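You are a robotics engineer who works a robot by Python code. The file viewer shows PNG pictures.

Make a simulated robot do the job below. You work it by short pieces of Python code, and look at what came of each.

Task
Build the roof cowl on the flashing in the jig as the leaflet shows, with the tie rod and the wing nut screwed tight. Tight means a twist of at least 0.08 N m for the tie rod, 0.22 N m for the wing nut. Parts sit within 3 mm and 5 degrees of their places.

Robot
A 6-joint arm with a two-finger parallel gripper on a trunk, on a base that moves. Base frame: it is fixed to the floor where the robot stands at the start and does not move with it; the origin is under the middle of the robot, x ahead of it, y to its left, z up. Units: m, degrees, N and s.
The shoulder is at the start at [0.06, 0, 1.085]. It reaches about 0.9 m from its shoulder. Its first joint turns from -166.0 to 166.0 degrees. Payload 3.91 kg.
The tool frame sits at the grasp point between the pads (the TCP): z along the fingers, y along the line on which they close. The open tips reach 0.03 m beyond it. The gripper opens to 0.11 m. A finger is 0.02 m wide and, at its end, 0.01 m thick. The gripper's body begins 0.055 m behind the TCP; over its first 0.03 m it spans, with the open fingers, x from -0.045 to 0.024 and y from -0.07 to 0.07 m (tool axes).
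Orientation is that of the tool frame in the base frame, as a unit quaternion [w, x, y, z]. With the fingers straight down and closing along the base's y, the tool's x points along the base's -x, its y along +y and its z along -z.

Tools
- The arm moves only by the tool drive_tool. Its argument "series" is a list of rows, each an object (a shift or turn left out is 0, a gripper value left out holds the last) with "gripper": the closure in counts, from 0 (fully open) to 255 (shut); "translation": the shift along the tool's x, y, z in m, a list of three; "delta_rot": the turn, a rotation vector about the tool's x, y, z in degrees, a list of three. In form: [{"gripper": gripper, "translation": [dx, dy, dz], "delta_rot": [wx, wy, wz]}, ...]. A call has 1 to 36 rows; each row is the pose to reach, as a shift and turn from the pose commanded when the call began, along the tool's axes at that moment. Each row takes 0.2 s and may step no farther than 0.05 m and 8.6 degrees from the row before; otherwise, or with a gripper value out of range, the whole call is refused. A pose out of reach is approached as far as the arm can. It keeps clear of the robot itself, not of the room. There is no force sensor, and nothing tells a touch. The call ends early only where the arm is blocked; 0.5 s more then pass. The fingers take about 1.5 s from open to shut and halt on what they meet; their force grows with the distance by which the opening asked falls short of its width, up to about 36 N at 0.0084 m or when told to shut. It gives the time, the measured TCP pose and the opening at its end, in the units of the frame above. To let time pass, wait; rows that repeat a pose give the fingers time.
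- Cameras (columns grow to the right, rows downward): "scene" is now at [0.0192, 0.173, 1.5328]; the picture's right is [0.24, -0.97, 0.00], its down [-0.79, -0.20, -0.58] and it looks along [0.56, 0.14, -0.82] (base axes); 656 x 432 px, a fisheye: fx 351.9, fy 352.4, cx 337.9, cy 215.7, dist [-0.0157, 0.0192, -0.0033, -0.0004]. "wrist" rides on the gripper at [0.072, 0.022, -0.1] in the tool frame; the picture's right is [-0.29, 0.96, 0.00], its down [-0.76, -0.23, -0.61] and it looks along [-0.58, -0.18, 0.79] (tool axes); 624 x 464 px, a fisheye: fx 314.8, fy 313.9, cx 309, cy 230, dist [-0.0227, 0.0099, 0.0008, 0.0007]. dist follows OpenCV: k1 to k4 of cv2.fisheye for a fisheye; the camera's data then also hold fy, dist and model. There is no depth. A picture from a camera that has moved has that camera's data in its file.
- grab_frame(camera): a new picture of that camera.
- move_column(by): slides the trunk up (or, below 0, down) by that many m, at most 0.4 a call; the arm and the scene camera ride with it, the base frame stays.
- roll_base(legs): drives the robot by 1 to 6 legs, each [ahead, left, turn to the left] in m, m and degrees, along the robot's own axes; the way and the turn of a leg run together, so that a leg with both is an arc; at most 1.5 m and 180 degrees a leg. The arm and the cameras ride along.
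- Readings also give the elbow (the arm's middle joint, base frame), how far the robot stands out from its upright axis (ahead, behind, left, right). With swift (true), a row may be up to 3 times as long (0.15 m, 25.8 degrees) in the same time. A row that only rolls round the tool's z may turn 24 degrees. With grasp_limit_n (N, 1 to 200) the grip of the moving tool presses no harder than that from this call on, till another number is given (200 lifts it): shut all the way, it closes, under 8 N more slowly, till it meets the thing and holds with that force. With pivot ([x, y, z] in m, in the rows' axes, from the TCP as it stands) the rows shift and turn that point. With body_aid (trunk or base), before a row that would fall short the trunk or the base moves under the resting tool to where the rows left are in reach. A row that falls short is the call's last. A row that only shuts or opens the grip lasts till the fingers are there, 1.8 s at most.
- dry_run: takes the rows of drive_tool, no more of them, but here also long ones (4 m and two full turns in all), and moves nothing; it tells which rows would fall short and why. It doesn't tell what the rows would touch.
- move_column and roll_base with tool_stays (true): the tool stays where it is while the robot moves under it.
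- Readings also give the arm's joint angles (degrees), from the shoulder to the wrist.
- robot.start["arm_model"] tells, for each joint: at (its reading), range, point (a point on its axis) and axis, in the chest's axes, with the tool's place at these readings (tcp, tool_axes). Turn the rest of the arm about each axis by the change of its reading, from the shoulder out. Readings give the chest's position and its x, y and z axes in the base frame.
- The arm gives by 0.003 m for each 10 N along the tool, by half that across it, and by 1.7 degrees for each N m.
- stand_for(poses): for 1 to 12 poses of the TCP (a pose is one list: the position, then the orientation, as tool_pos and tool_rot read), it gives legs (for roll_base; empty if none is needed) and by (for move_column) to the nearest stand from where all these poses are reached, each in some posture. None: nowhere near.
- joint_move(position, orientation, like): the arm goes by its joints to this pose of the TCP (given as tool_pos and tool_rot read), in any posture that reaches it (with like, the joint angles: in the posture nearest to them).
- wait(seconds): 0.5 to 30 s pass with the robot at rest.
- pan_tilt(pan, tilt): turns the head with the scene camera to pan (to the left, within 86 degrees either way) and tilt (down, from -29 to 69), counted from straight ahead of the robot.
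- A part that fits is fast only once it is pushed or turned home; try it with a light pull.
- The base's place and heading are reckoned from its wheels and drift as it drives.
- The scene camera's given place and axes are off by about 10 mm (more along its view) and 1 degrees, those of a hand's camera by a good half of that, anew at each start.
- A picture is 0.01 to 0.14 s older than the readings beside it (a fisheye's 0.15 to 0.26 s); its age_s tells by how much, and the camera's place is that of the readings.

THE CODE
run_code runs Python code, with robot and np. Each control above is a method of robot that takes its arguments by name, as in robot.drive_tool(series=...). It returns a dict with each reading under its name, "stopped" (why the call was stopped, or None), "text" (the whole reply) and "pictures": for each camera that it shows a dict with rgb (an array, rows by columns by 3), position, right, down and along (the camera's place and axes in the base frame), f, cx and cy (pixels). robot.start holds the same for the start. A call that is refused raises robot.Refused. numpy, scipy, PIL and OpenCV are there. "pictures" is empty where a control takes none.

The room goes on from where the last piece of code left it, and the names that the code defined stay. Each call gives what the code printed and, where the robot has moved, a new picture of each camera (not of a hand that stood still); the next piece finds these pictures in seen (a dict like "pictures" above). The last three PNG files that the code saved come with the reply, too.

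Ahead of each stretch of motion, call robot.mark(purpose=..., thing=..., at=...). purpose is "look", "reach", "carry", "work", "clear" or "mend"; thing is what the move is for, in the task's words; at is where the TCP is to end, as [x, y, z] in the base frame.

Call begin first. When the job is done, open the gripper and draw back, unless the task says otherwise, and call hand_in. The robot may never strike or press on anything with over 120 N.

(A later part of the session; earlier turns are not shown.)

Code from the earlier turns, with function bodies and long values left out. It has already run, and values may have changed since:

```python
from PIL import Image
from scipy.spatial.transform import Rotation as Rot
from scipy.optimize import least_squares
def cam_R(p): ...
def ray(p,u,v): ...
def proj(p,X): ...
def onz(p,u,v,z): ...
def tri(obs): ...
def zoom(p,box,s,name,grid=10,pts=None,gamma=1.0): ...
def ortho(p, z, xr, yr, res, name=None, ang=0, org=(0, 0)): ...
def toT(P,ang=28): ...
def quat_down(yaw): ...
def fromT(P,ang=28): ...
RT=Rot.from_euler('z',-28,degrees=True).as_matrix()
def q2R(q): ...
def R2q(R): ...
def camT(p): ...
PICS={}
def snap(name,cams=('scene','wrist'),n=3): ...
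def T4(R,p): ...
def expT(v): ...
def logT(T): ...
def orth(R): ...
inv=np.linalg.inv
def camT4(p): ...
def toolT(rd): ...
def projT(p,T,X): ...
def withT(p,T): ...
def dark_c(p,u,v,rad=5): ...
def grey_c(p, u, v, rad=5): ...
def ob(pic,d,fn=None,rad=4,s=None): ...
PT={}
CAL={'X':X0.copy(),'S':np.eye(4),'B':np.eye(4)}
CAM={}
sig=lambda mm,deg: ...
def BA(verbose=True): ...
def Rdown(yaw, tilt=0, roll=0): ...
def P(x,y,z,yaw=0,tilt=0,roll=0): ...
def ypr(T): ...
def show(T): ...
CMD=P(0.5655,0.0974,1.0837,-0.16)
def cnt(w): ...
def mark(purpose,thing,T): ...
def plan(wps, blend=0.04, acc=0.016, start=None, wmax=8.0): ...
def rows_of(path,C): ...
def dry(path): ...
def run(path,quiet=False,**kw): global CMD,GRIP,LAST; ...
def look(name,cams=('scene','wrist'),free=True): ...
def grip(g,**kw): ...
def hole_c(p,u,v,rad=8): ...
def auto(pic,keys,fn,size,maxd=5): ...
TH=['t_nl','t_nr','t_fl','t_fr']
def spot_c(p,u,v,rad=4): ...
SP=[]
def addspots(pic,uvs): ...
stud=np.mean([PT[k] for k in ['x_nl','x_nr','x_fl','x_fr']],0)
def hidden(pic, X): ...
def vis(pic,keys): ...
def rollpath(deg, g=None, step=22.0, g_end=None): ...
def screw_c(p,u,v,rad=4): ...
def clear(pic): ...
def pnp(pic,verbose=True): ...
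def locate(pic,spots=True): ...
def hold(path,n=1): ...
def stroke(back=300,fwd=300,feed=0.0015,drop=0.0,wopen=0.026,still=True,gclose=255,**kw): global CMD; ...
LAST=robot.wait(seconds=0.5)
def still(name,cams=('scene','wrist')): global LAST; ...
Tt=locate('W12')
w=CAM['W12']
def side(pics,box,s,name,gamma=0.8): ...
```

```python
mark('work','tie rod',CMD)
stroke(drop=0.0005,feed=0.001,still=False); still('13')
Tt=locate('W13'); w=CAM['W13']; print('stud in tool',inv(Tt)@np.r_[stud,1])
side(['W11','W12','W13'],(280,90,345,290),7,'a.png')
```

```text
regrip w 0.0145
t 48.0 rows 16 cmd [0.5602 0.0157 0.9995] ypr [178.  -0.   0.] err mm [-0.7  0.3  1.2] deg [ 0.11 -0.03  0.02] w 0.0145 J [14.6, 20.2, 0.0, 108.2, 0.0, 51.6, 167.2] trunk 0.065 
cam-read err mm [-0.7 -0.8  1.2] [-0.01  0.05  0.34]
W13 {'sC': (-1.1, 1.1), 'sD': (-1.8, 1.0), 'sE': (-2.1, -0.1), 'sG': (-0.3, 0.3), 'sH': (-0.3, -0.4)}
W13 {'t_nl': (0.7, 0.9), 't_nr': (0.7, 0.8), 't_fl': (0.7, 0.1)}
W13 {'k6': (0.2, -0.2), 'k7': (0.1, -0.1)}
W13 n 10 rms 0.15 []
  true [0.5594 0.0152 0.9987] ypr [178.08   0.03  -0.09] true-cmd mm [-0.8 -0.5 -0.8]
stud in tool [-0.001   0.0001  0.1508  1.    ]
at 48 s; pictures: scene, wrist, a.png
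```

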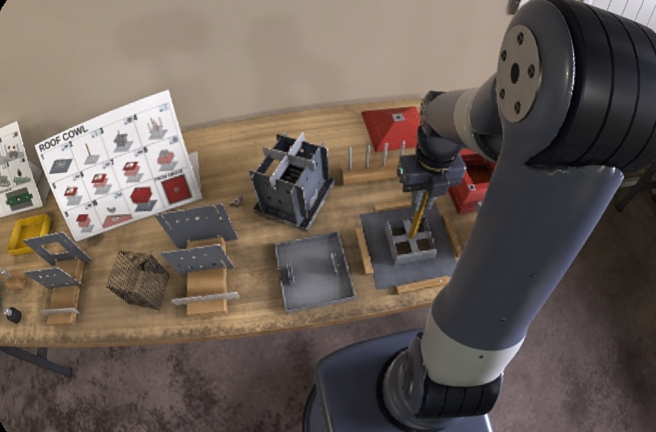

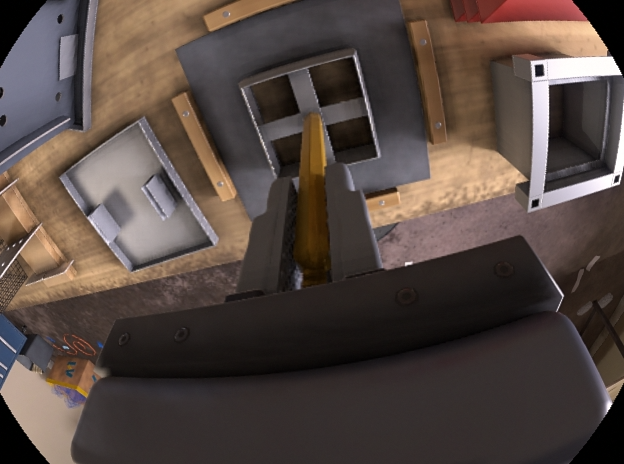

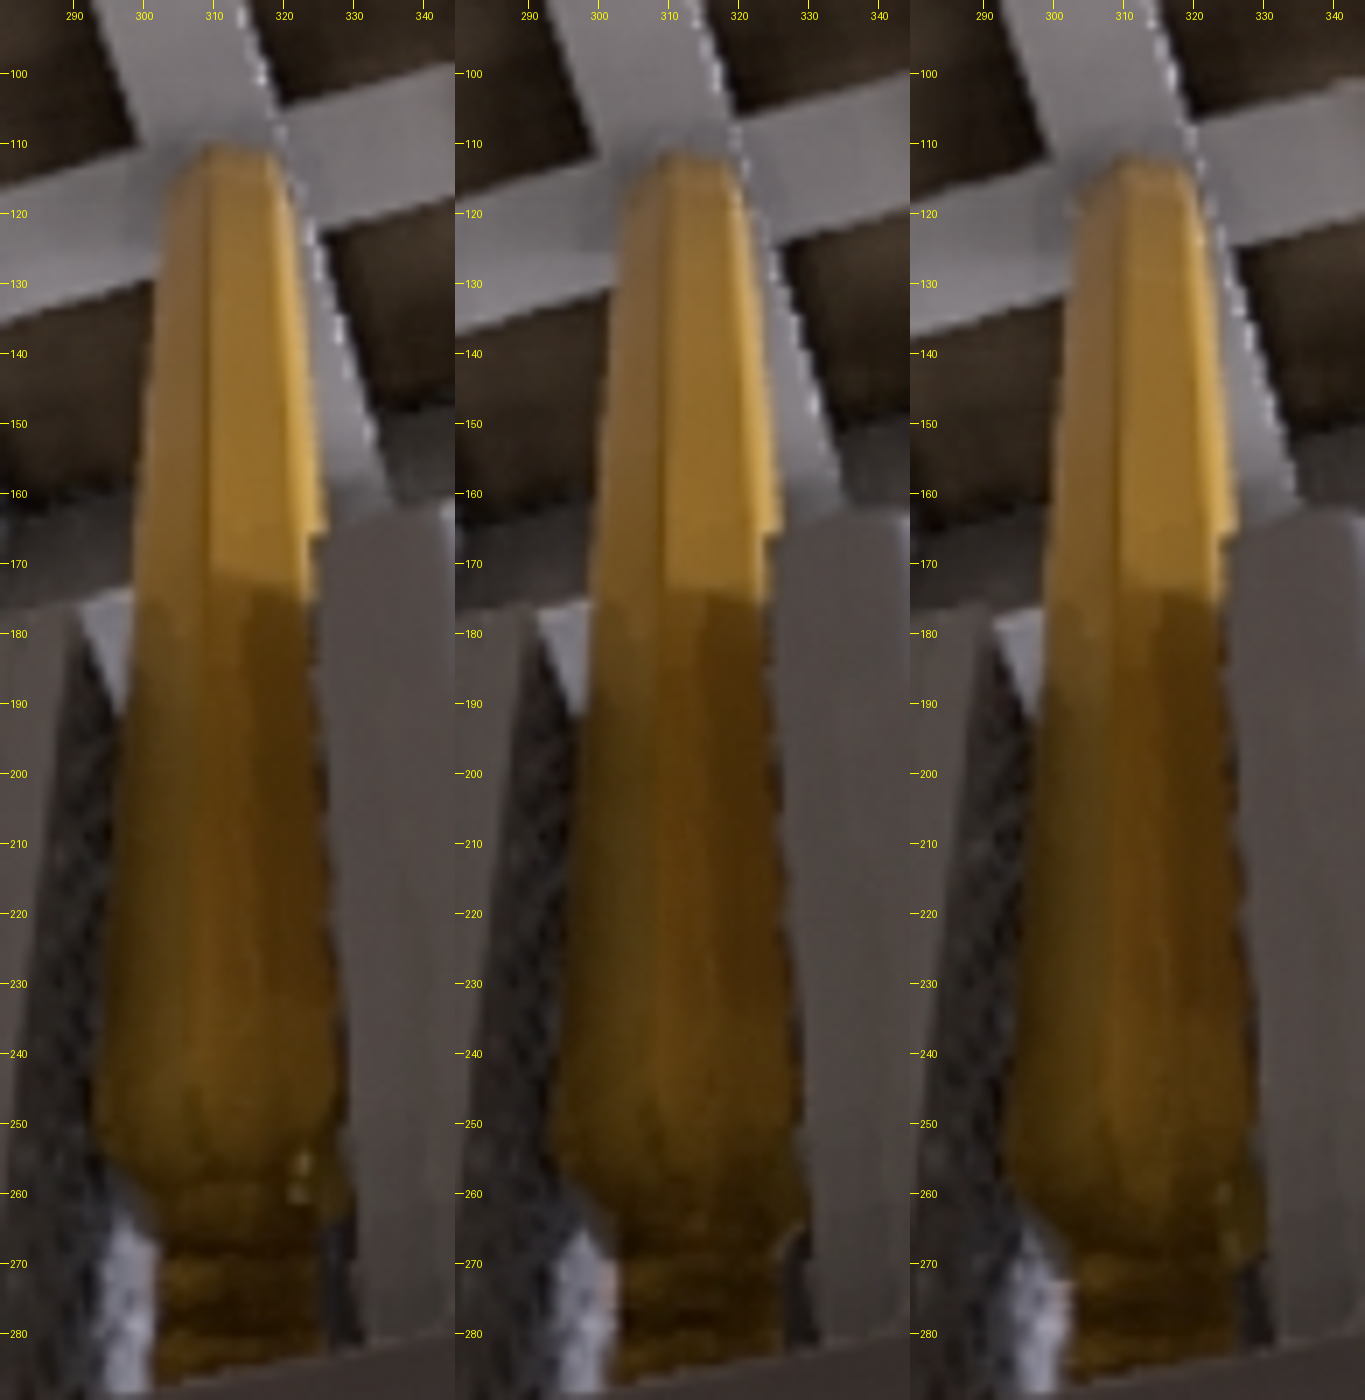

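```python
def yel(c):
    g=PICS[c]['rgb'].astype(float); return (g[...,0]-g[...,2])/(g.sum(2)+20)
def cross_at(prof,x0,rising=True):
    lo=np.mean(prof[:2]); hi=np.mean(prof[-2:]); return x0+np.sum((hi-prof)/(hi-lo))-0.5
for c in ('W7','W9','W11','W12','W13'):
    y=yel(c); g=PICS[c]['rgb'].astype(float)[...,2]
    l=np.mean([cross_at(g[v,297:307],297) for v in range(274,284)])
    sh=np.mean([cross_at(y[250:272,u],250) for u in (297,298,299)])
    L=np.mean([cross_at(y[v,294:305],294) for v in range(150,165)]); R=np.mean([cross_at(y[v,319:330],319) for v in range(135,150)])
    bot=np.mean([cross_at(y[105:117,u],105) for u in range(310,316)])
    print(c,'thread left %.2f shoulder %.2f L %.2f R %.2f bottom %.2f'%(l,sh,L,R,bot),show(CAM[c]['toolBA']),proj(CAM[c],stud)[0].round(2))
for c in ('S6','S7','S8','S10','S11','S12','S13'):
    g=PICS[c]['rgb'].astype(float); y=g[...,0]-g[...,2]
    print(c,y[231:242,409:414].mean(1).round(0))
side(['S7','S8','S11','S12','S13'],(400,222,424,250),12,'a.png',1.0)
```

```text
W7 thread left 301.89 shoulder 256.57 L 299.60 R 324.65 bottom 109.83 [0.5589 0.0149 1.0095] ypr [146.11   0.14   0.06] [311.71 114.62]
W9 thread left 301.43 shoulder 257.15 L 299.05 R 321.44 bottom 110.29 [0.5595 0.0155 1.0051] ypr [-177.14    0.3    -0.09] [312.37 115.91]
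W11 thread left 301.82 shoulder 258.80 L 299.47 R 322.98 bottom 110.85 [0.5594 0.0153 1.0028] ypr [177.99   0.11  -0.09] [312.43 117.06]
W12 thread left 302.63 shoulder 260.62 L 299.78 R 323.03 bottom 111.82 [0.5598 0.0153 1.0011] ypr [178.02  -0.04  -0.1 ] [312.65 118.51]
W13 thread left 302.47 shoulder 263.62 L 299.54 R 323.08 bottom 112.11 [0.5594 0.0152 0.9987] ypr [178.08   0.03  -0.09] [312.3  118.74]
S6 [13.  6.  0. -2. -2. -1. -1. -3. -4. -4. -4.]
S7 [50. 53. 55. 55. 49. 34. 16.  2. -4. -5. -5.]
S8 [58. 61. 61. 60. 57. 47. 30. 12.  0. -5. -5.]
S10 [54. 57. 58. 57. 55. 48. 34. 17.  2. -4. -5.]
S11 [54. 57. 58. 58. 55. 49. 35. 16.  2. -4. -5.]
S12 [54. 57. 58. 60. 59. 54. 41. 22.  5. -4. -5.]
S13 [55. 57. 59. 59. 60. 58. 47. 29. 10. -1. -4.]
at 48 s; pictures: a.png
```

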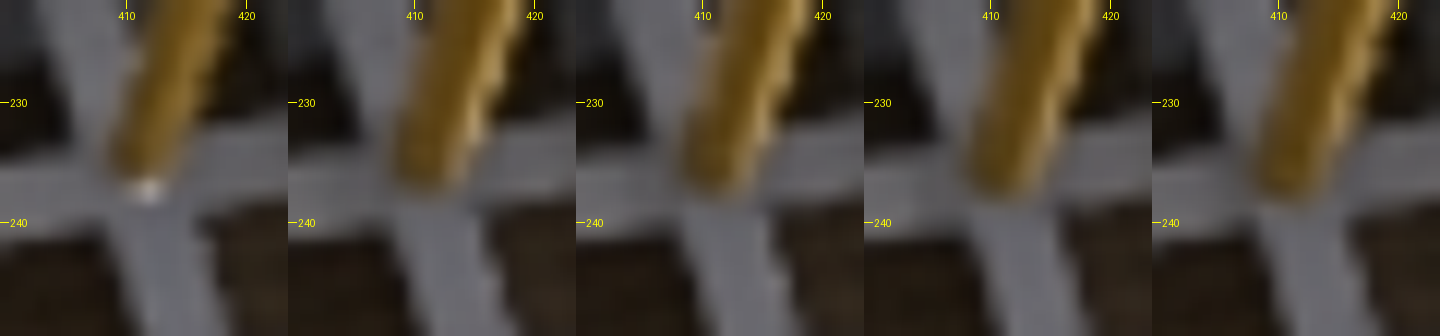

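```python
def rodrep(n):
    Tt=locate('W'+n); y=yel('W'+n)
    print('shoulder %.2f'%np.mean([cross_at(y[250:275,u],250) for u in (297,298,299)]))
    g=PICS['S'+n]['rgb'].astype(float); print((g[...,0]-g[...,2])[231:242,409:414].mean(1).round(0))
mark('work','tie rod',CMD)
stroke(drop=0.0,feed=0.001,still=False); still('14'); rodrep('14')
side(['W12','W13','W14'],(280,90,345,290),7,'a.png')
```

```text
regrip w 0.0147
t 57.5 rows 16 cmd [0.5602 0.0157 0.9985] ypr [178.  -0.   0.] err mm [-0.4  0.2  1.7] deg [ 0.    0.   -0.23] w 0.013 J [14.6, 20.3, 0.0, 108.1, 0.0, 51.5, 167.4] trunk 0.065 
cam-read err mm [-0.8 -0.9  0.1] [-0.    0.08 -0.21]
W14 {'sC': (-1.0, 0.6), 'sD': (-1.4, 0.4), 'sE': (-1.8, -0.6), 'sG': (0.0, 0.1), 'sH': (0.2, -0.5)}
W14 {'t_nl': (0.9, 1.1), 't_nr': (0.9, 1.2), 't_fl': (1.4, 0.3)}
W14 {'k6': (0.1, 0.1), 'k7': (0.1, 0.0)}
W14 n 10 rms 0.16 []
  true [0.5596 0.0152 0.9981] ypr [177.79   0.02  -0.04] true-cmd mm [-0.6 -0.5 -0.4]
shoulder 265.18
[55. 56. 59. 60. 60. 56. 46. 29. 12.  1. -3.]
at 58 s; pictures: scene, wrist, a.png
```

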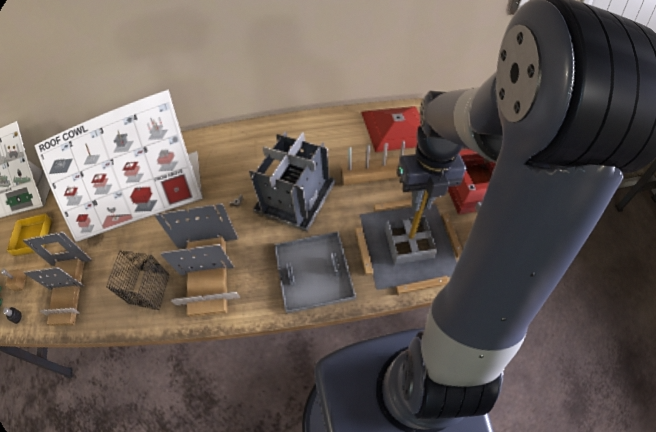

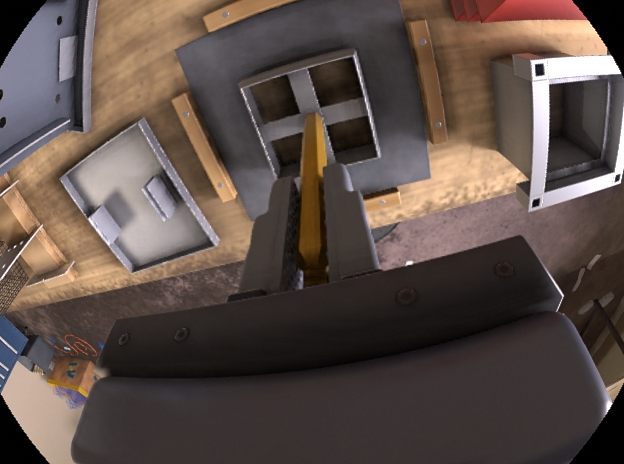

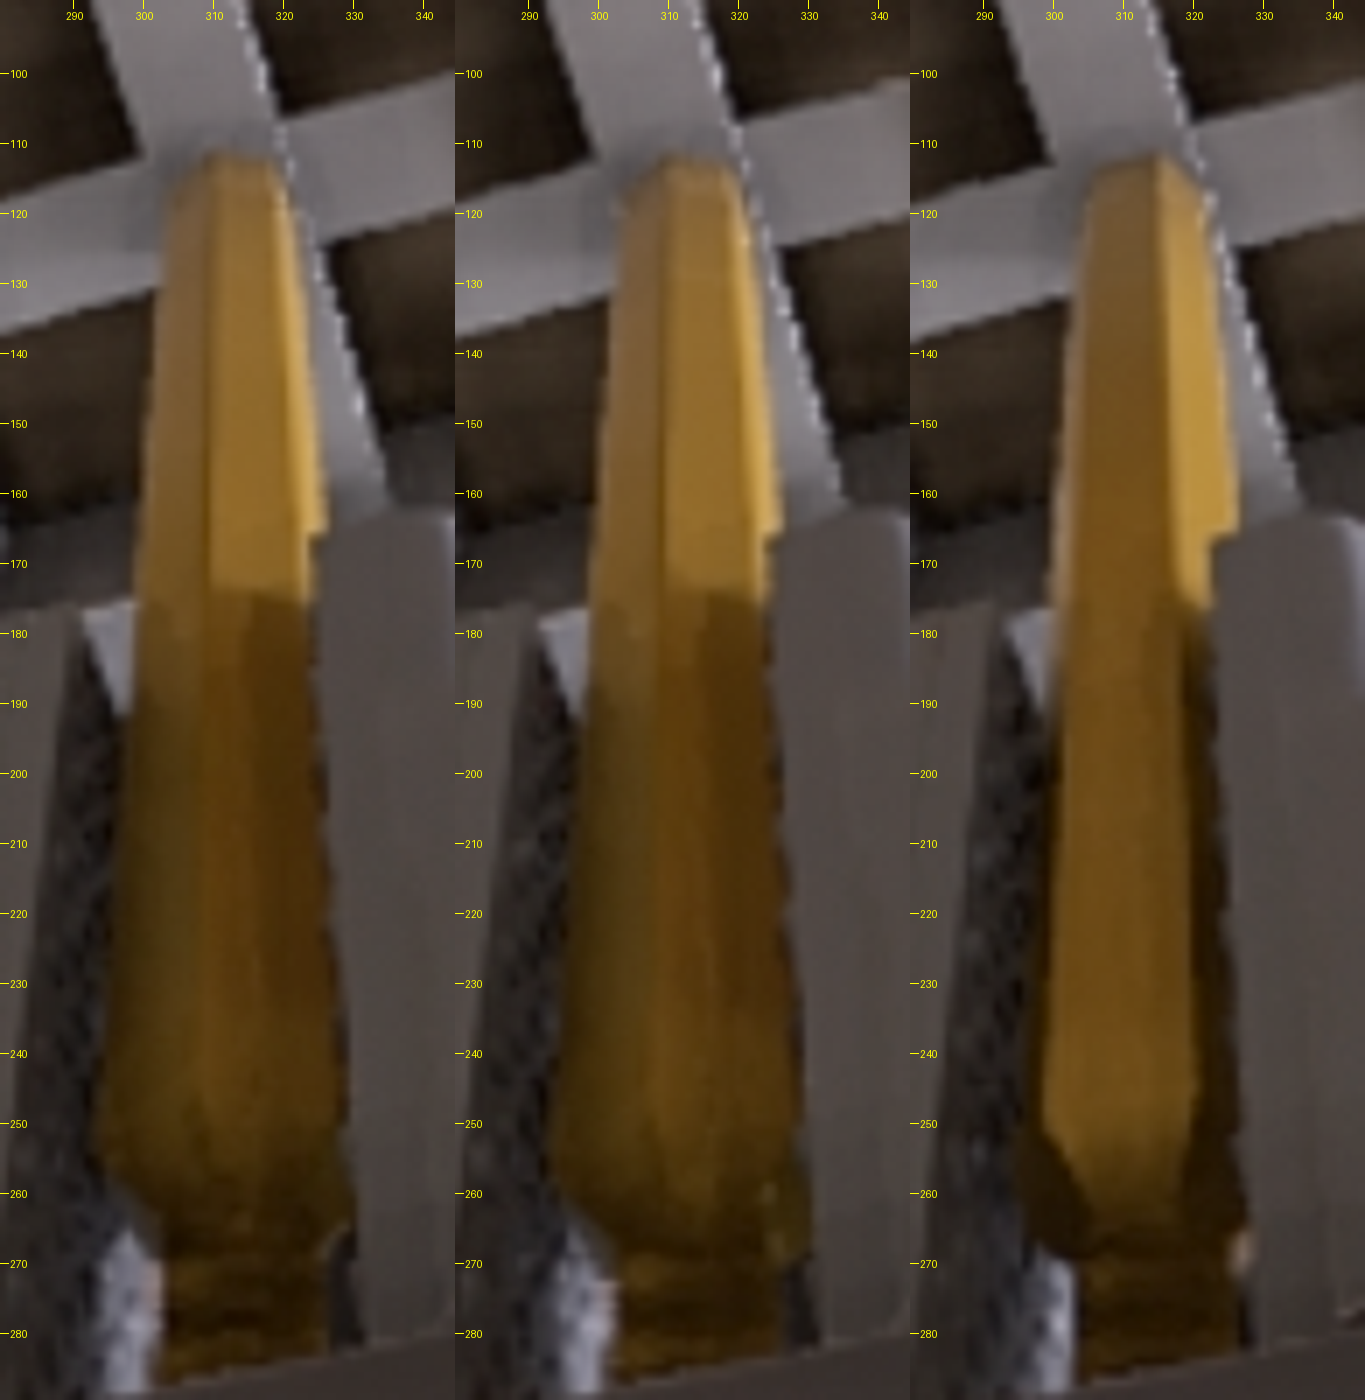

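```python
for c in ('W7','W9','W12','W13'): clear(c)
# earlier pictures were taken 0.2 s before the hand came to rest: loosen their pose priors
for c in ('W3','W4','W6'):
    PICS[c]['est']=CAM[c]['toolBA'].copy(); PICS[c]['sg']=(1.8,0.2)
PICS['W3']['est']=PICS['W3']['tool']@expT([0.002,0.0017,0,0,0,0]); PICS['W4']['est']=PICS['W4']['tool']@expT([0,0,-0.002,0,0,0]); PICS['W6']['est']=PICS['W6']['tool']@expT([0,0,0,0,0,0])
w=CAM['W14']
zoom(w,(430,0,624,230),6,'a.png',gamma=0.7,pts=proj(w,[PT[k] for k in TH]))
zoom(PICS['W2'],(5,90,145,235),9,'b.png',gamma=0.6)
zoom(PICS['W0'],(310,130,470,275),9,'c.png',gamma=0.7)
```

```text
at 58 s; pictures: a.png, b.png, c.png
```

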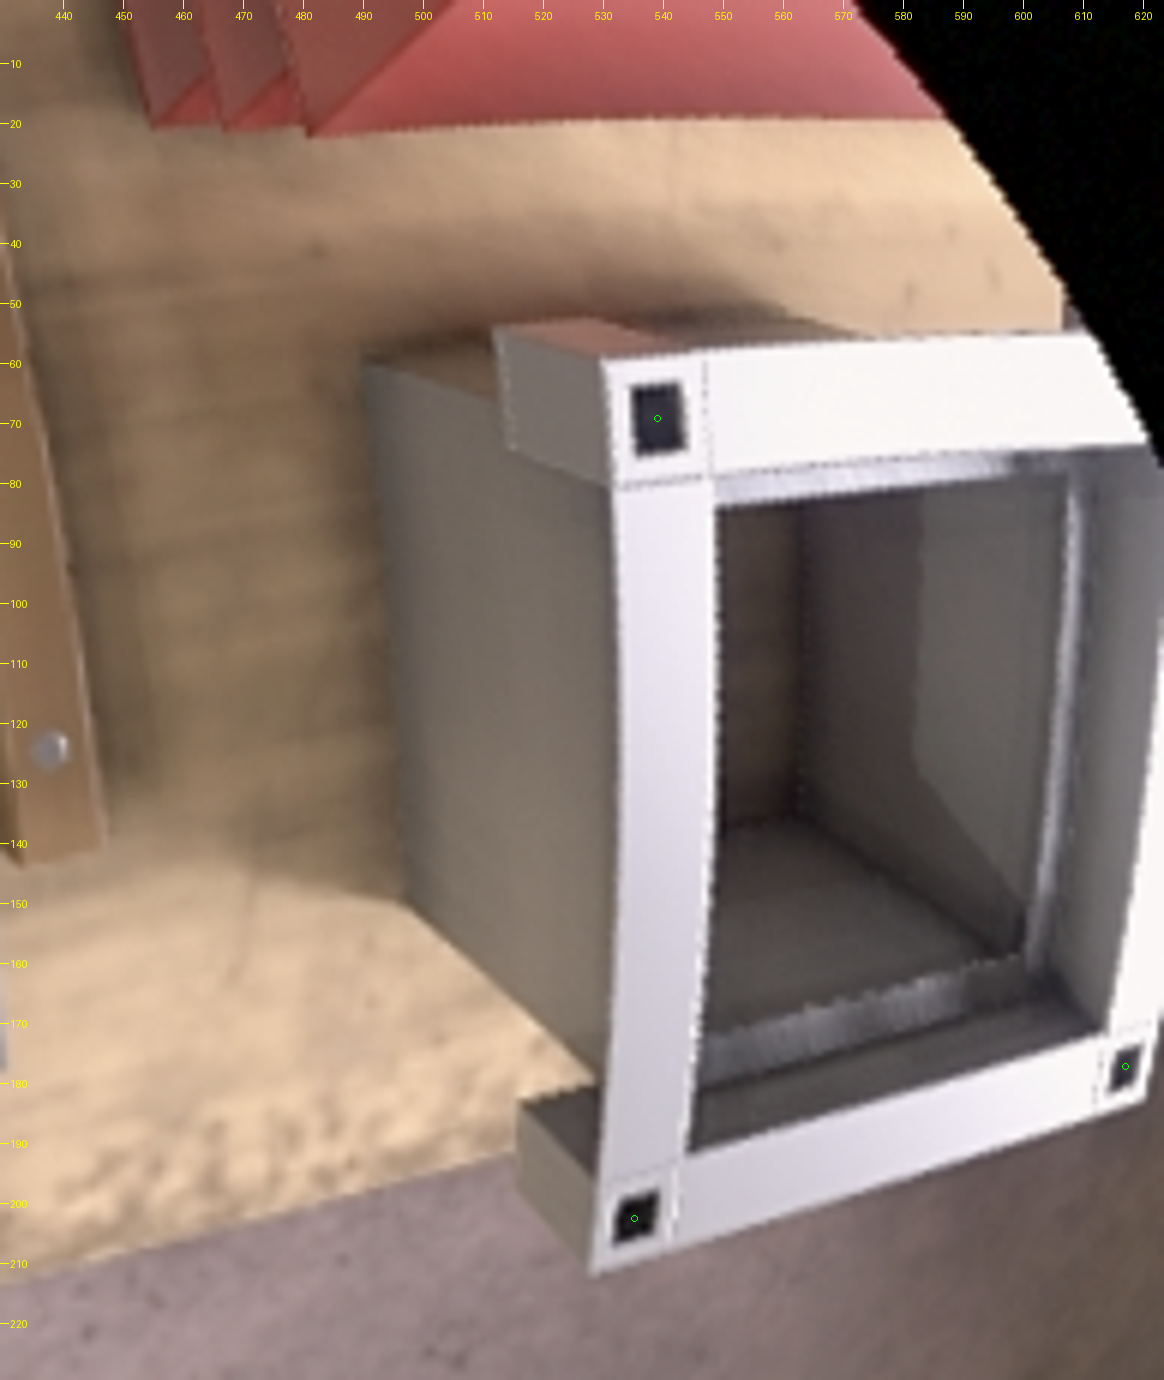

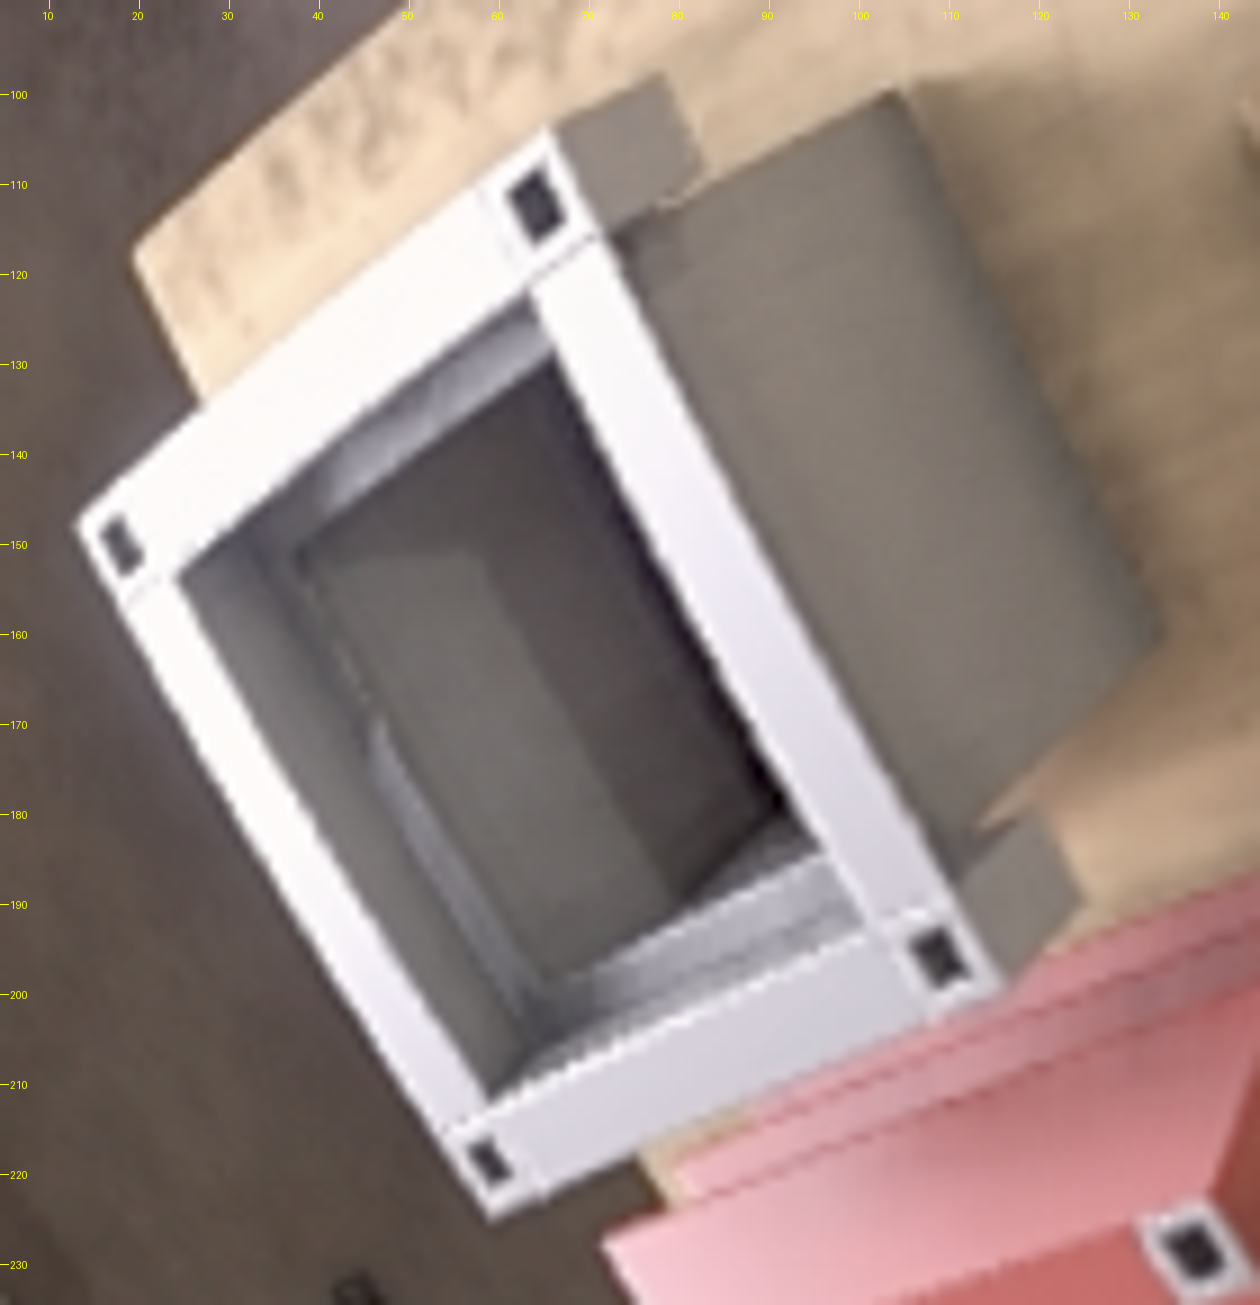

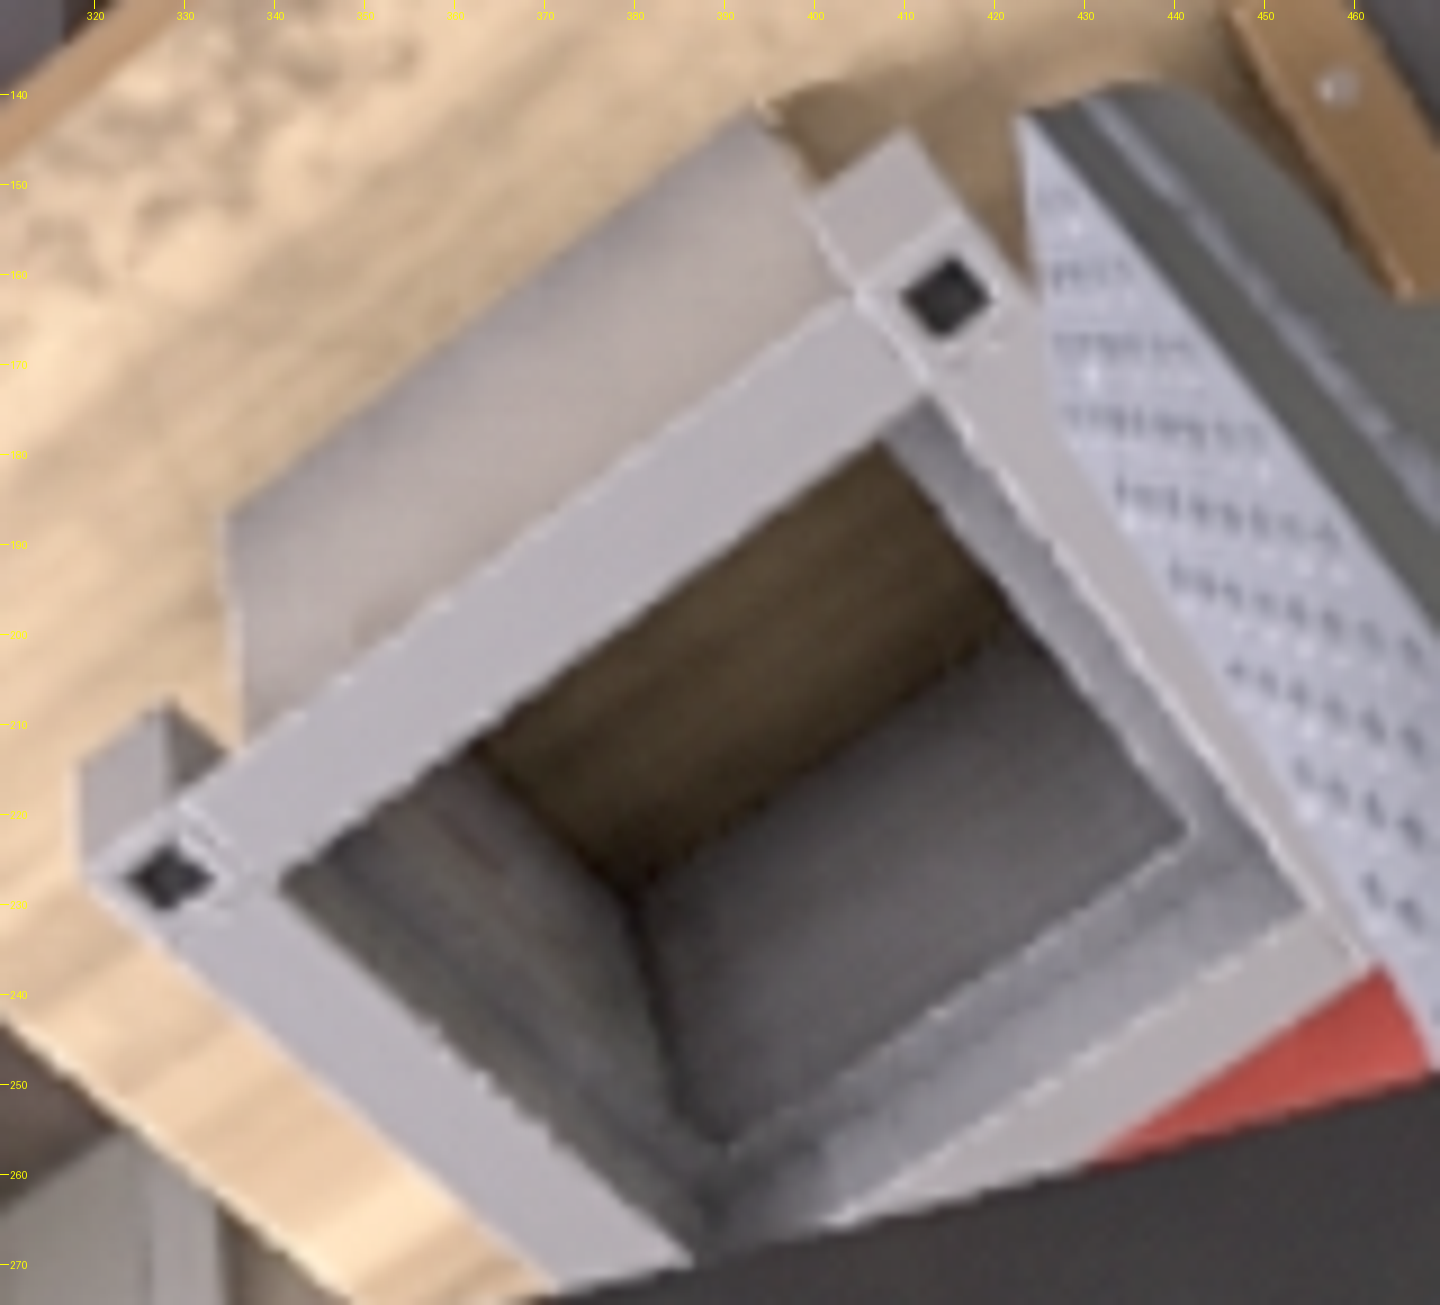

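```python
ob('W14',dict(ls_nl=(480.3,22.5)))
BA(False)
def frame4(ks):
    Pq=np.array([PT[k] for k in ks]); c=Pq.mean(0)  # nl nr fl fr
    ex=(Pq[2]+Pq[3]-Pq[0]-Pq[1])/2; ey=(Pq[0]+Pq[2]-Pq[1]-Pq[3])/2
    yaw=(np.arctan2(ex[1],ex[0])+np.arctan2(-ey[0],ey[1]))/2
    return T4(Rot.from_euler('z',yaw).as_matrix(),c),np.degrees(yaw),np.linalg.norm(ex),np.linalg.norm(ey)
for nm in 'tlfxc':
    F,y,a,b=frame4([nm+'_'+s for s in('nl','nr','fl','fr')]); print(nm,F[:3,3],round(y,2),round(a,4),round(b,4))
FT=frame4(TH)[0]
loc=lambda X,F=FT:(inv(F)@np.r_[X,1])[:3]*1e3
def t3(*o): 
    X,e=tri([(CAM[c],u,v) for c,u,v in o]); return loc(X).round(1),np.abs(e).max()
print('outer top nl',t3(('W14',528.3,211.8),('W2',65.7,103.3),('W0',415.5,153.3)))
print('inner top nr',t3(('W14',614.5,171.7),('W2',24.3,153.7),('W0',340,228)))
print('inner top nl',t3(('W14',544.3,191.5),('W2',63.3,121.7),('W0',412.7,173)))
print('inner top fl',t3(('W14',548.3,78.7),('W2',101.3,193),('W0',454.5,230.5)))
print('ledge inner nr',t3(('W14',600.5,158.5),('W2',37.3,151)))
print('ledge inner fr',t3(('W14',607,78.5),('W2',65,199.7),('W0',390,256.5)))
print('block bottom nl',t3(('W14',515.3,198),('W2',78,97.5),('W0',410,143.3)))
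print('tube bottom nl',t3(('W14',496.7,149.7),('W2',104,99.3),('W0',393.3,141.5)))
print('tube bottom fl',t3(('W14',490,59.3),('W2',133.5,161)))
for uv in [(534.5,63.5),(543,62.7),(543.7,74.5),(535.3,75.5)]: print('hole',loc(onz(CAM['W14'],*uv,FT[2,3])).round(1))
zoom(CAM['W14'],(230,35,395,190),8,'a.png',gamma=0.7)
print(np.mean([PT[k] for k in SP],0),CAL['X'])
```

```text
cost 160.9 dof 405
X pos [ 0.0703  0.021  -0.1007] d(mm,deg) [-0.1498  1.7315 -0.2002] [ 0.4475 -0.3677 -0.1762] sd [0.3975 0.4878 0.8683] [0.0764 0.1198 0.1483]
S [-10.424  -10.695    9.1549] [-0.2196  0.3202  1.5152] B [ 0.0023 -0.0006 -0.0001]
S0 rms 0.34 [ 0.2 -0.3 -0.3] [ 0.01 -0.02 -0.05] []
S1 rms 0.43 [ 0.1  0.4 -0.1] [-0.09 -0.    0.12] []
S2 rms 0.38 [-0.1 -0.3  0.4] [ 0.04  0.02 -0.03] []
S3 rms 0.28 [-0.2  0.2  0.1] [ 0.03  0.01 -0.01] []
W0 rms 0.35 [-0.2  0.2  0.8] [ 0.07 -0.06  0.05] []
W11 rms 0.05 [ 0.3 -0.2 -0.2] [ 0.02 -0.08  0.03] []
W14 rms 0.06 [-0.2  0.6  0.9] [-0.   -0.09 -0.02] []
W2 rms 0.24 [-0.2 -0.3 -0.4] [-0.02  0.12 -0.1 ] []
W3 rms 0.22 [-2.5 -0.7 -0.5] [-0.    0.02 -0.17] []
W4 rms 0.20 [ 0.2 -0.2 -0.9] [ 0.07 -0.01  0.03] []
W6 rms 0.19 [ 0.5  0.3 -1.3] [-0.   -0.07  0.02] []
t [ 0.5149 -0.214   0.9084] -1.21 0.1156 0.1161
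l [ 0.6936 -0.2235  0.89  ] -1.31 0.1157 0.1161
f [0.5583 0.0154 0.8202] -1.59 0.198 0.1986
x [0.5587 0.0152 0.8502] 0.15 0.0165 0.0171
c [ 0.9458 -0.0758  0.8216] -1.01 0.1838 0.1832
outer top nl (array([-65.7,  65.1,  -0.4]), np.float64(0.6))
inner top nr (array([-48.2, -48.9,   0.7]), np.float64(0.6))
inner top nl (array([-49. ,  49.5,  -0.3]), np.float64(0.7))
inner top fl (array([50.3, 48.9, -0.3]), np.float64(0.4))
ledge inner nr (array([-39.8, -38.9, -14.3]), np.float64(0.7))
ledge inner fr (array([ 40.5, -39. , -14.8]), np.float64(0.6))
block bottom nl (array([-65.7,  66.1, -23.5]), np.float64(0.3))
tube bottom nl (array([-49.1,  50.1, -89.5]), np.float64(0.3))
tube bottom fl (array([ 50.4,  51. , -86.8]), np.float64(0.2))
hole [62.5 62.   0. ]
hole [62.5 53.7  0. ]
hole [53.6 53.8  0. ]
hole [53.6 62.1  0. ]
[ 0.7664 -0.0363  0.8178] [[-0.2937 -0.7661 -0.5717  0.0703]
 [ 0.9559 -0.231  -0.1815  0.021 ]
 [ 0.007  -0.5997  0.8002 -0.1007]
 [ 0.      0.      0.      1.    ]]
at 58 s; pictures: a.png
```

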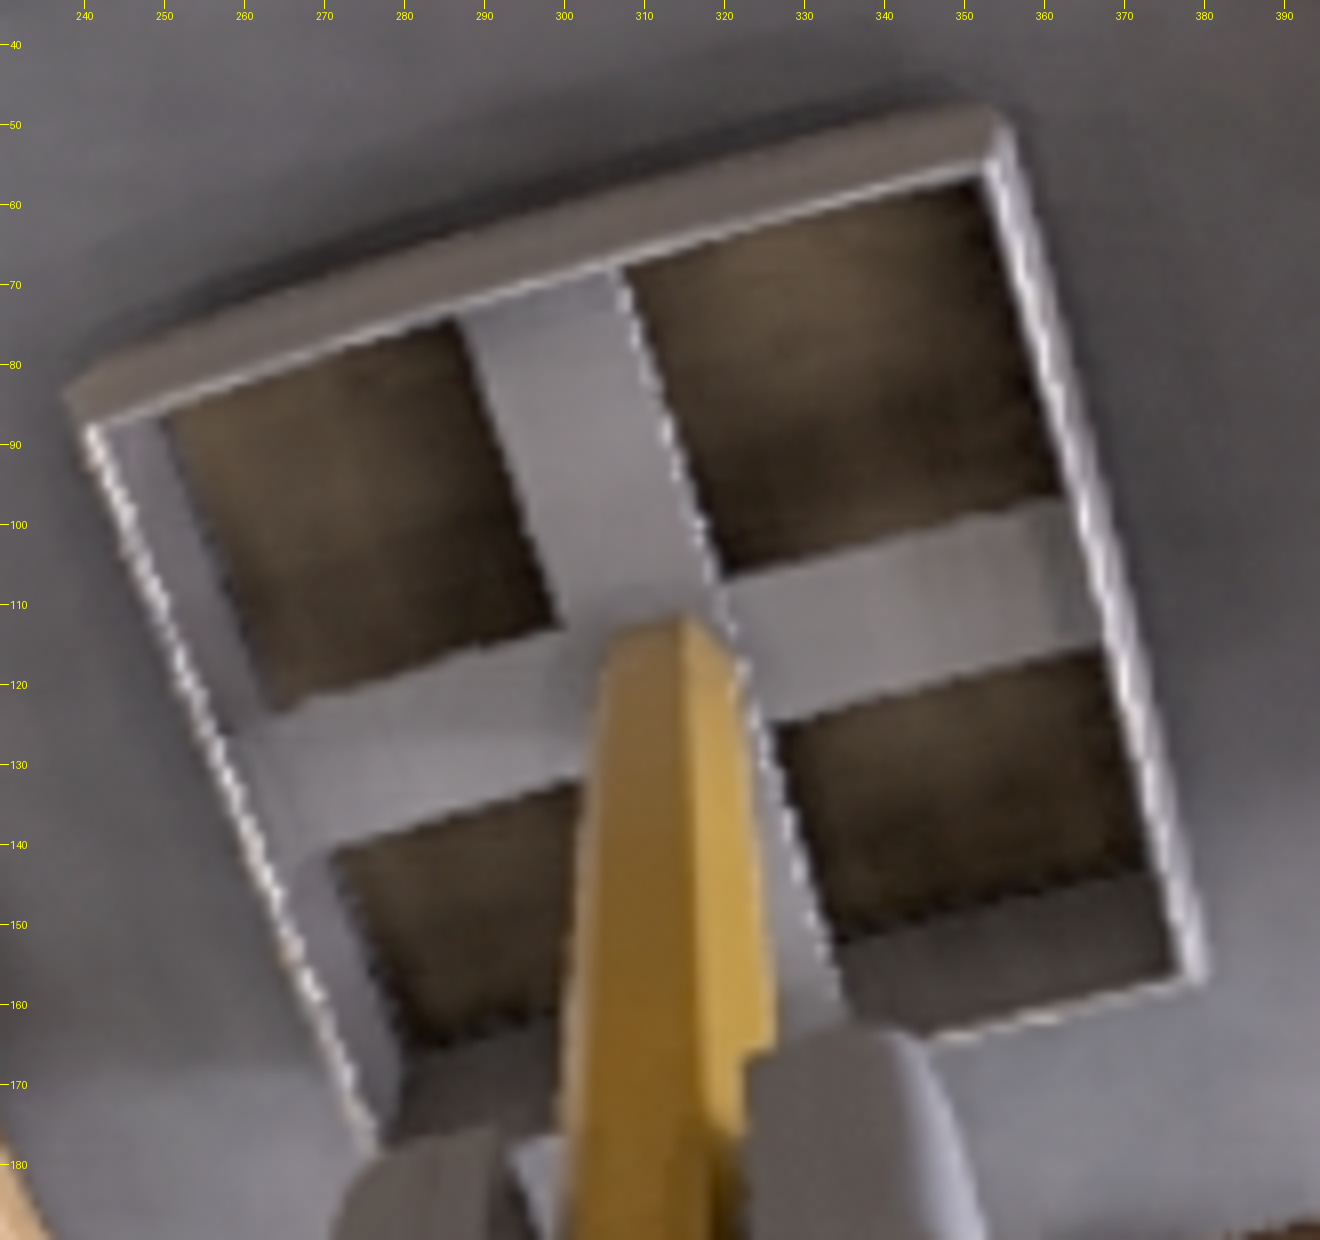

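```python
AM=robot.start['arm_model']; JI=[0,1,3,4,5,6]
CHEST=T4(RT@np.array([[0.8843,0.467,0],[-0.467,0.8843,0],[0,0,1]]).T,RT@np.array([0.0995,0.171,1.085])); CHEST[:3,:3]=orth(CHEST[:3,:3])
def fk(J,pts=False,chest=None):
    T=np.eye(4); out=[]
    for j,i in zip(J,JI):
        a=np.array(AM['axis'][i]); p=np.array(AM['point'][i]); R=Rot.from_rotvec(a/np.linalg.norm(a)*np.radians(j-AM['at'][i])).as_matrix()
        out.append((T@np.r_[p,1])[:3]); T=T@T4(R,p-R@p)
    C=CHEST if chest is None else chest
    Tt=C@T@T4(orth(np.array(AM['tool_axes']).T),AM['tcp'])
    return (Tt,[(C@np.r_[p,1])[:3] for p in out]) if pts else Tt
def Jnow(): return np.array(LAST['joint angles'])[JI]
def ik(T,J0,chest=None):
    s=least_squares(lambda J:np.r_[logT(inv(T)@fk(J,chest=chest))*[1,1,1,.3,.3,.3],(J-J0)*1e-7],J0,method='lm'); return s.x,np.linalg.norm(s.fun[:6])
def jpath(path,J0=None,every=1,chest=None):
    J=Jnow() if J0 is None else J0; out=[]
    for T,g in path: J,e=ik(T,J,chest); out.append(np.r_[J,e*1e3])
    return np.array(out)
print(show(fk(Jnow())),show(CMD))
wt=withT(PICS['W14'],CAL['X'])
for uv in [(116,319),(320,279),(526,236)]: print('bar edge',onz(wt,*uv,-0.055))
for uv in [(95,372),(563,297),(76,425),(608,395)]:
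    d=ray(wt,*uv); print('corner',wt['position']+d*(0.024-wt['position'][0])/d[0])
def throat_grip(F,side,lean,tg=0.005,depth=0.0085):
    # side -1: right wall, camera on the far side; the hand leans away from the camera's side
    yaw=0 if side>0 else 180
    R=Rdown(yaw,-lean); tip=np.array([side*(tg-depth*np.tan(np.radians(lean))),side*0.0573,-depth])
    return F@T4(R,tip-R[:,2]*0.03)
FT=frame4(TH)[0]; FF=frame4(['f_nl','f_nr','f_fl','f_fr'])[0]
for side_ in(-1,1):
    G=throat_grip(FT,side_,25); Fs=FF.copy(); Fs[2,3]+=0.09; Gs=throat_grip(Fs,side_,25)
    up=lambda T,dz:T4(T[:3,:3],T[:3,3]+[0,0,dz])
    path=plan([(up(CMD,0.09),0.04),(up(G,0.15),0.04),(G,0.04),(up(G,0.235),0.04),(up(Gs,0.232),0.04),(Gs,0.04)])
    print(side_,show(G),show(Gs)); print(jpath(path)[::4].round(1))
```

```text
[0.5597 0.0163 0.9999] ypr [177.73  -0.12  -0.  ] [0.5602 0.0157 0.9985] ypr [178.  -0.   0.]
bar edge [ 0.0227 -0.0535 -0.055 ]
bar edge [ 0.0248  0.0091 -0.055 ]
bar edge [ 0.0222  0.0562 -0.055 ]
corner [ 0.024  -0.0505 -0.0745]
corner [ 0.024   0.054  -0.0742]
corner [ 0.024  -0.0502 -0.0902]
corner [ 0.024   0.0527 -0.0944]
-1 [ 0.5    -0.271   0.9271] ypr [178.79 -25.     0.  ] [ 0.543  -0.0415  0.9289] ypr [178.41 -25.     0.  ]
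[[ 14.7  19.7 107.5  -0.   52.8 167.2   0. ]
 [ 24.9  10.6 102.2   2.1  62.8 155.8   0. ]
 [ 52.5  17.   97.6  17.2  55.1 120.1   0. ]
 [ 63.4  31.6  95.1  31.5  45.6  96.8   0. ]
 [ 63.4  30.5  94.6  30.7  47.   98.    0. ]
 [ 62.2  18.   84.2  23.7  67.  111.5   0. ]
 [ 44.4   1.8 100.8  19.5  60.  129.6   0. ]
 [ 31.8   3.2 115.9  19.1  40.6 137.3   0. ]
 [ 31.8  25.  124.8  56.6  14.8  96.3   0. ]]
1 [ 0.5299 -0.157   0.9271] ypr [ -1.21 -25.     0.  ] [0.5736 0.0723 0.9289] ypr [ -1.59 -25.     0.  ]
[[ 14.7  19.6 107.5  -0.   52.9 167.2   0. ]
 [ 15.   11.6 100.6  -2.3  67.4 177.3   0. ]
 [ 16.   12.7 100.   -8.4  67.9 205.    0. ]
 [ 17.4  15.3  98.  -13.4  70.7 231.6   0. ]
 [ 19.9  18.8  94.7 -16.4  75.1 256.5   0. ]
 [ 23.3  22.9  90.4 -17.3  80.2 279.7   0. ]
 [ 27.5  27.   85.5 -16.5  85.2 301.7   0. ]
 [ 32.3  30.7  80.6 -14.2  89.5 323.2   0. ]
 [ 33.9  41.4  85.5 -13.7  74.9 333.3   0. ]
 [ 33.9  34.1  81.5 -13.3  85.9 330.7   0. ]
 [ 29.   25.   73.6 -11.8 103.5 331.6   0. ]
 [  8.8  21.6  78.5  -3.3 104.7 352.4   0. ]
 [  4.3  30.1  89.6  -1.2  85.3 357.5   0. ]
 [  4.3  41.9  93.8  -1.3  69.2 357.9   0. ]]
at 58 s; pictures: none, as the robot has not moved
```

```python
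up=lambda T,dz:T4(T[:3,:3],T[:3,3]+[0,0,dz])
def sh(T,d): return T4(T[:3,:3],T[:3,3]+np.array(d))
G=throat_grip(FT,1,25); PRE=up(G,0.03)
A=P(0.5602,0.0157,1.088,-150)
mark('clear','tie rod',A)
run([(CMD.copy(),cnt(0.036))],quiet=True,grasp_limit_n=200)
path=plan([(A,0.04),(P(0.535,-0.13,1.06,-60,-15),0.045),(PRE,0.04)],blend=[0.02,0.06])
print(len(path)); print(jpath(path)[::3].round(0)); print([ (T[:3,3]+0.03*T[:3,2]).round(3).tolist() for T,g in path[:10]])
mark('reach','throat',PRE)
run(path); still('15')
locate('W15'); w=CAM['W15']
zoom(w,(60,60,400,300),4,'a.png',pts=proj(w,[PT[k] for k in TH]),grid=20)
```

```text
28
[[ 15.  20. 108.  -0.  52. 166.   0.]
 [ 15.  15. 104.  -0.  61. 149.   0.]
 [ 18.  12. 100.   1.  68. 124.   0.]
 [ 26.  15.  99.   5.  69.  92.   0.]
 [ 32.  19.  95.   7.  72.  62.   0.]
 [ 37.  24.  90.   7.  77.  35.   0.]
 [ 39.  30.  86.   3.  80.  13.   0.]
 [ 37.  35.  85.  -3.  79.  -3.   0.]
 [ 35.  40.  85. -10.  76. -18.   0.]
 [ 34.  42.  86. -14.  74. -26.   0.]]
[[0.56, 0.016, 0.972], [0.56, 0.016, 0.984], [0.56, 0.016, 1.002], [0.56, 0.016, 1.02], [0.56, 0.016, 1.039], [0.56, 0.014, 1.056], [0.558, 0.004, 1.056], [0.556, -0.007, 1.053], [0.554, -0.019, 1.051], [0.552, -0.03, 1.049]]
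t 65.5 rows 28 cmd [ 0.5299 -0.157   0.9571] ypr [ -1.21 -25.     0.  ] err mm [-0.3 -1.   1.7] deg [-0.13  0.34  0.03] w 0.0364 J [33.8, 42.3, 0.0, 85.7, -14.1, 74.1, -26.2] trunk 0.065 
cam-read err mm [-0.3 -1.4  0.5] [-0.2   0.18  0.11]
W15 {'sA': (1.2, -1.9), 'sB': (1.2, -1.7), 'sC': (1.9, -1.3), 'sG': (1.1, -2.1)}
W15 {}
W15 {}
W15 n 4 rms 0.18 []
  true [ 0.5305 -0.1587  0.958 ] ypr [ -1.39 -25.21  -0.33] true-cmd mm [ 0.6 -1.7  0.9]
at 66 s; pictures: scene, wrist, a.png
```

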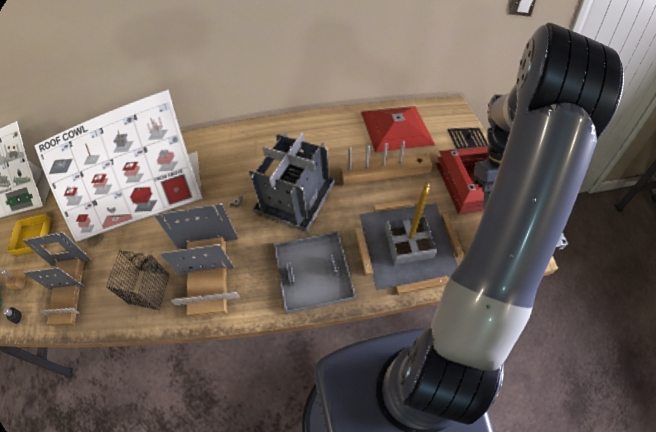

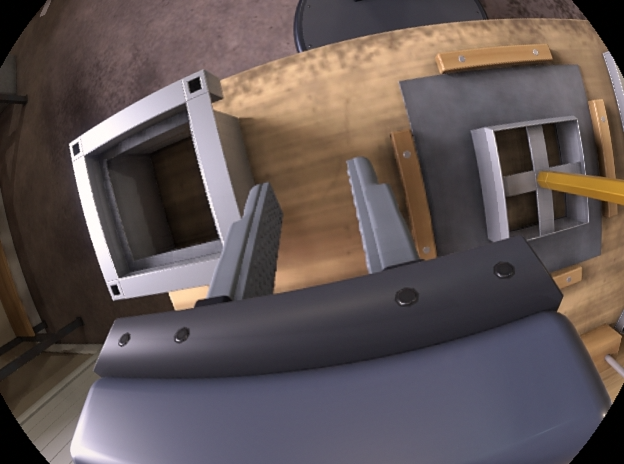

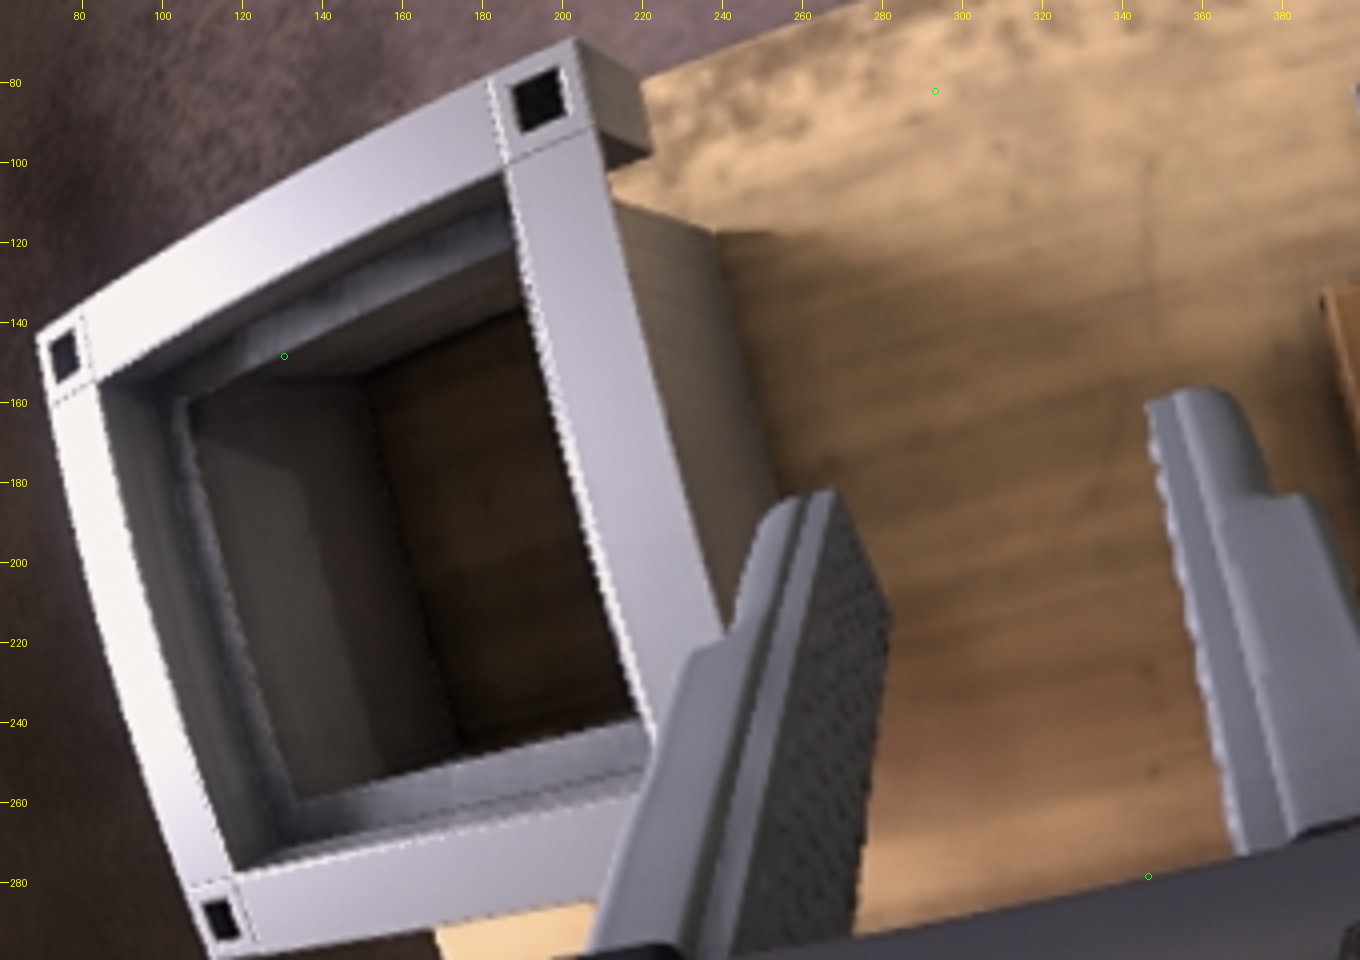

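```python
print('lowest finger tip on the path',min((T[:3,3]+0.03*T[:3,2])[2] for T,g in path))
w=CAM['W15']
hs={'t_nl':hole_c(w,194,84,9),'t_nr':hole_c(w,75.5,148,7),'t_fr':hole_c(w,114.5,289,7)}
for k,uv in hs.items(): print(k,uv,onz(w,*uv,FT[2,3]),'was',PT[k])
a=PICS['S3']['rgb'].astype(int); b=PICS['S15']['rgb'].astype(int)
Image.fromarray(np.clip(np.abs(a-b)*3,0,255).astype(np.uint8)).resize((1312,864)).save('a.png')
zoom(PICS['S15'],(430,110,590,290),6,'b.png')
```

```text
lowest finger tip on the path 0.9298763835432853
t_nl (194.15, 84.64) [ 0.436  -0.2122  0.9084] was [ 0.4583 -0.1548  0.9084]
t_nr (75.64, 148.63) [ 0.4321 -0.3275  0.9084] was [ 0.4559 -0.2708  0.9084]
t_fr (114.87, 289.56) [ 0.5471 -0.3317  0.9084] was [ 0.5715 -0.2733  0.9083]
at 66 s; pictures: a.png, b.png
```

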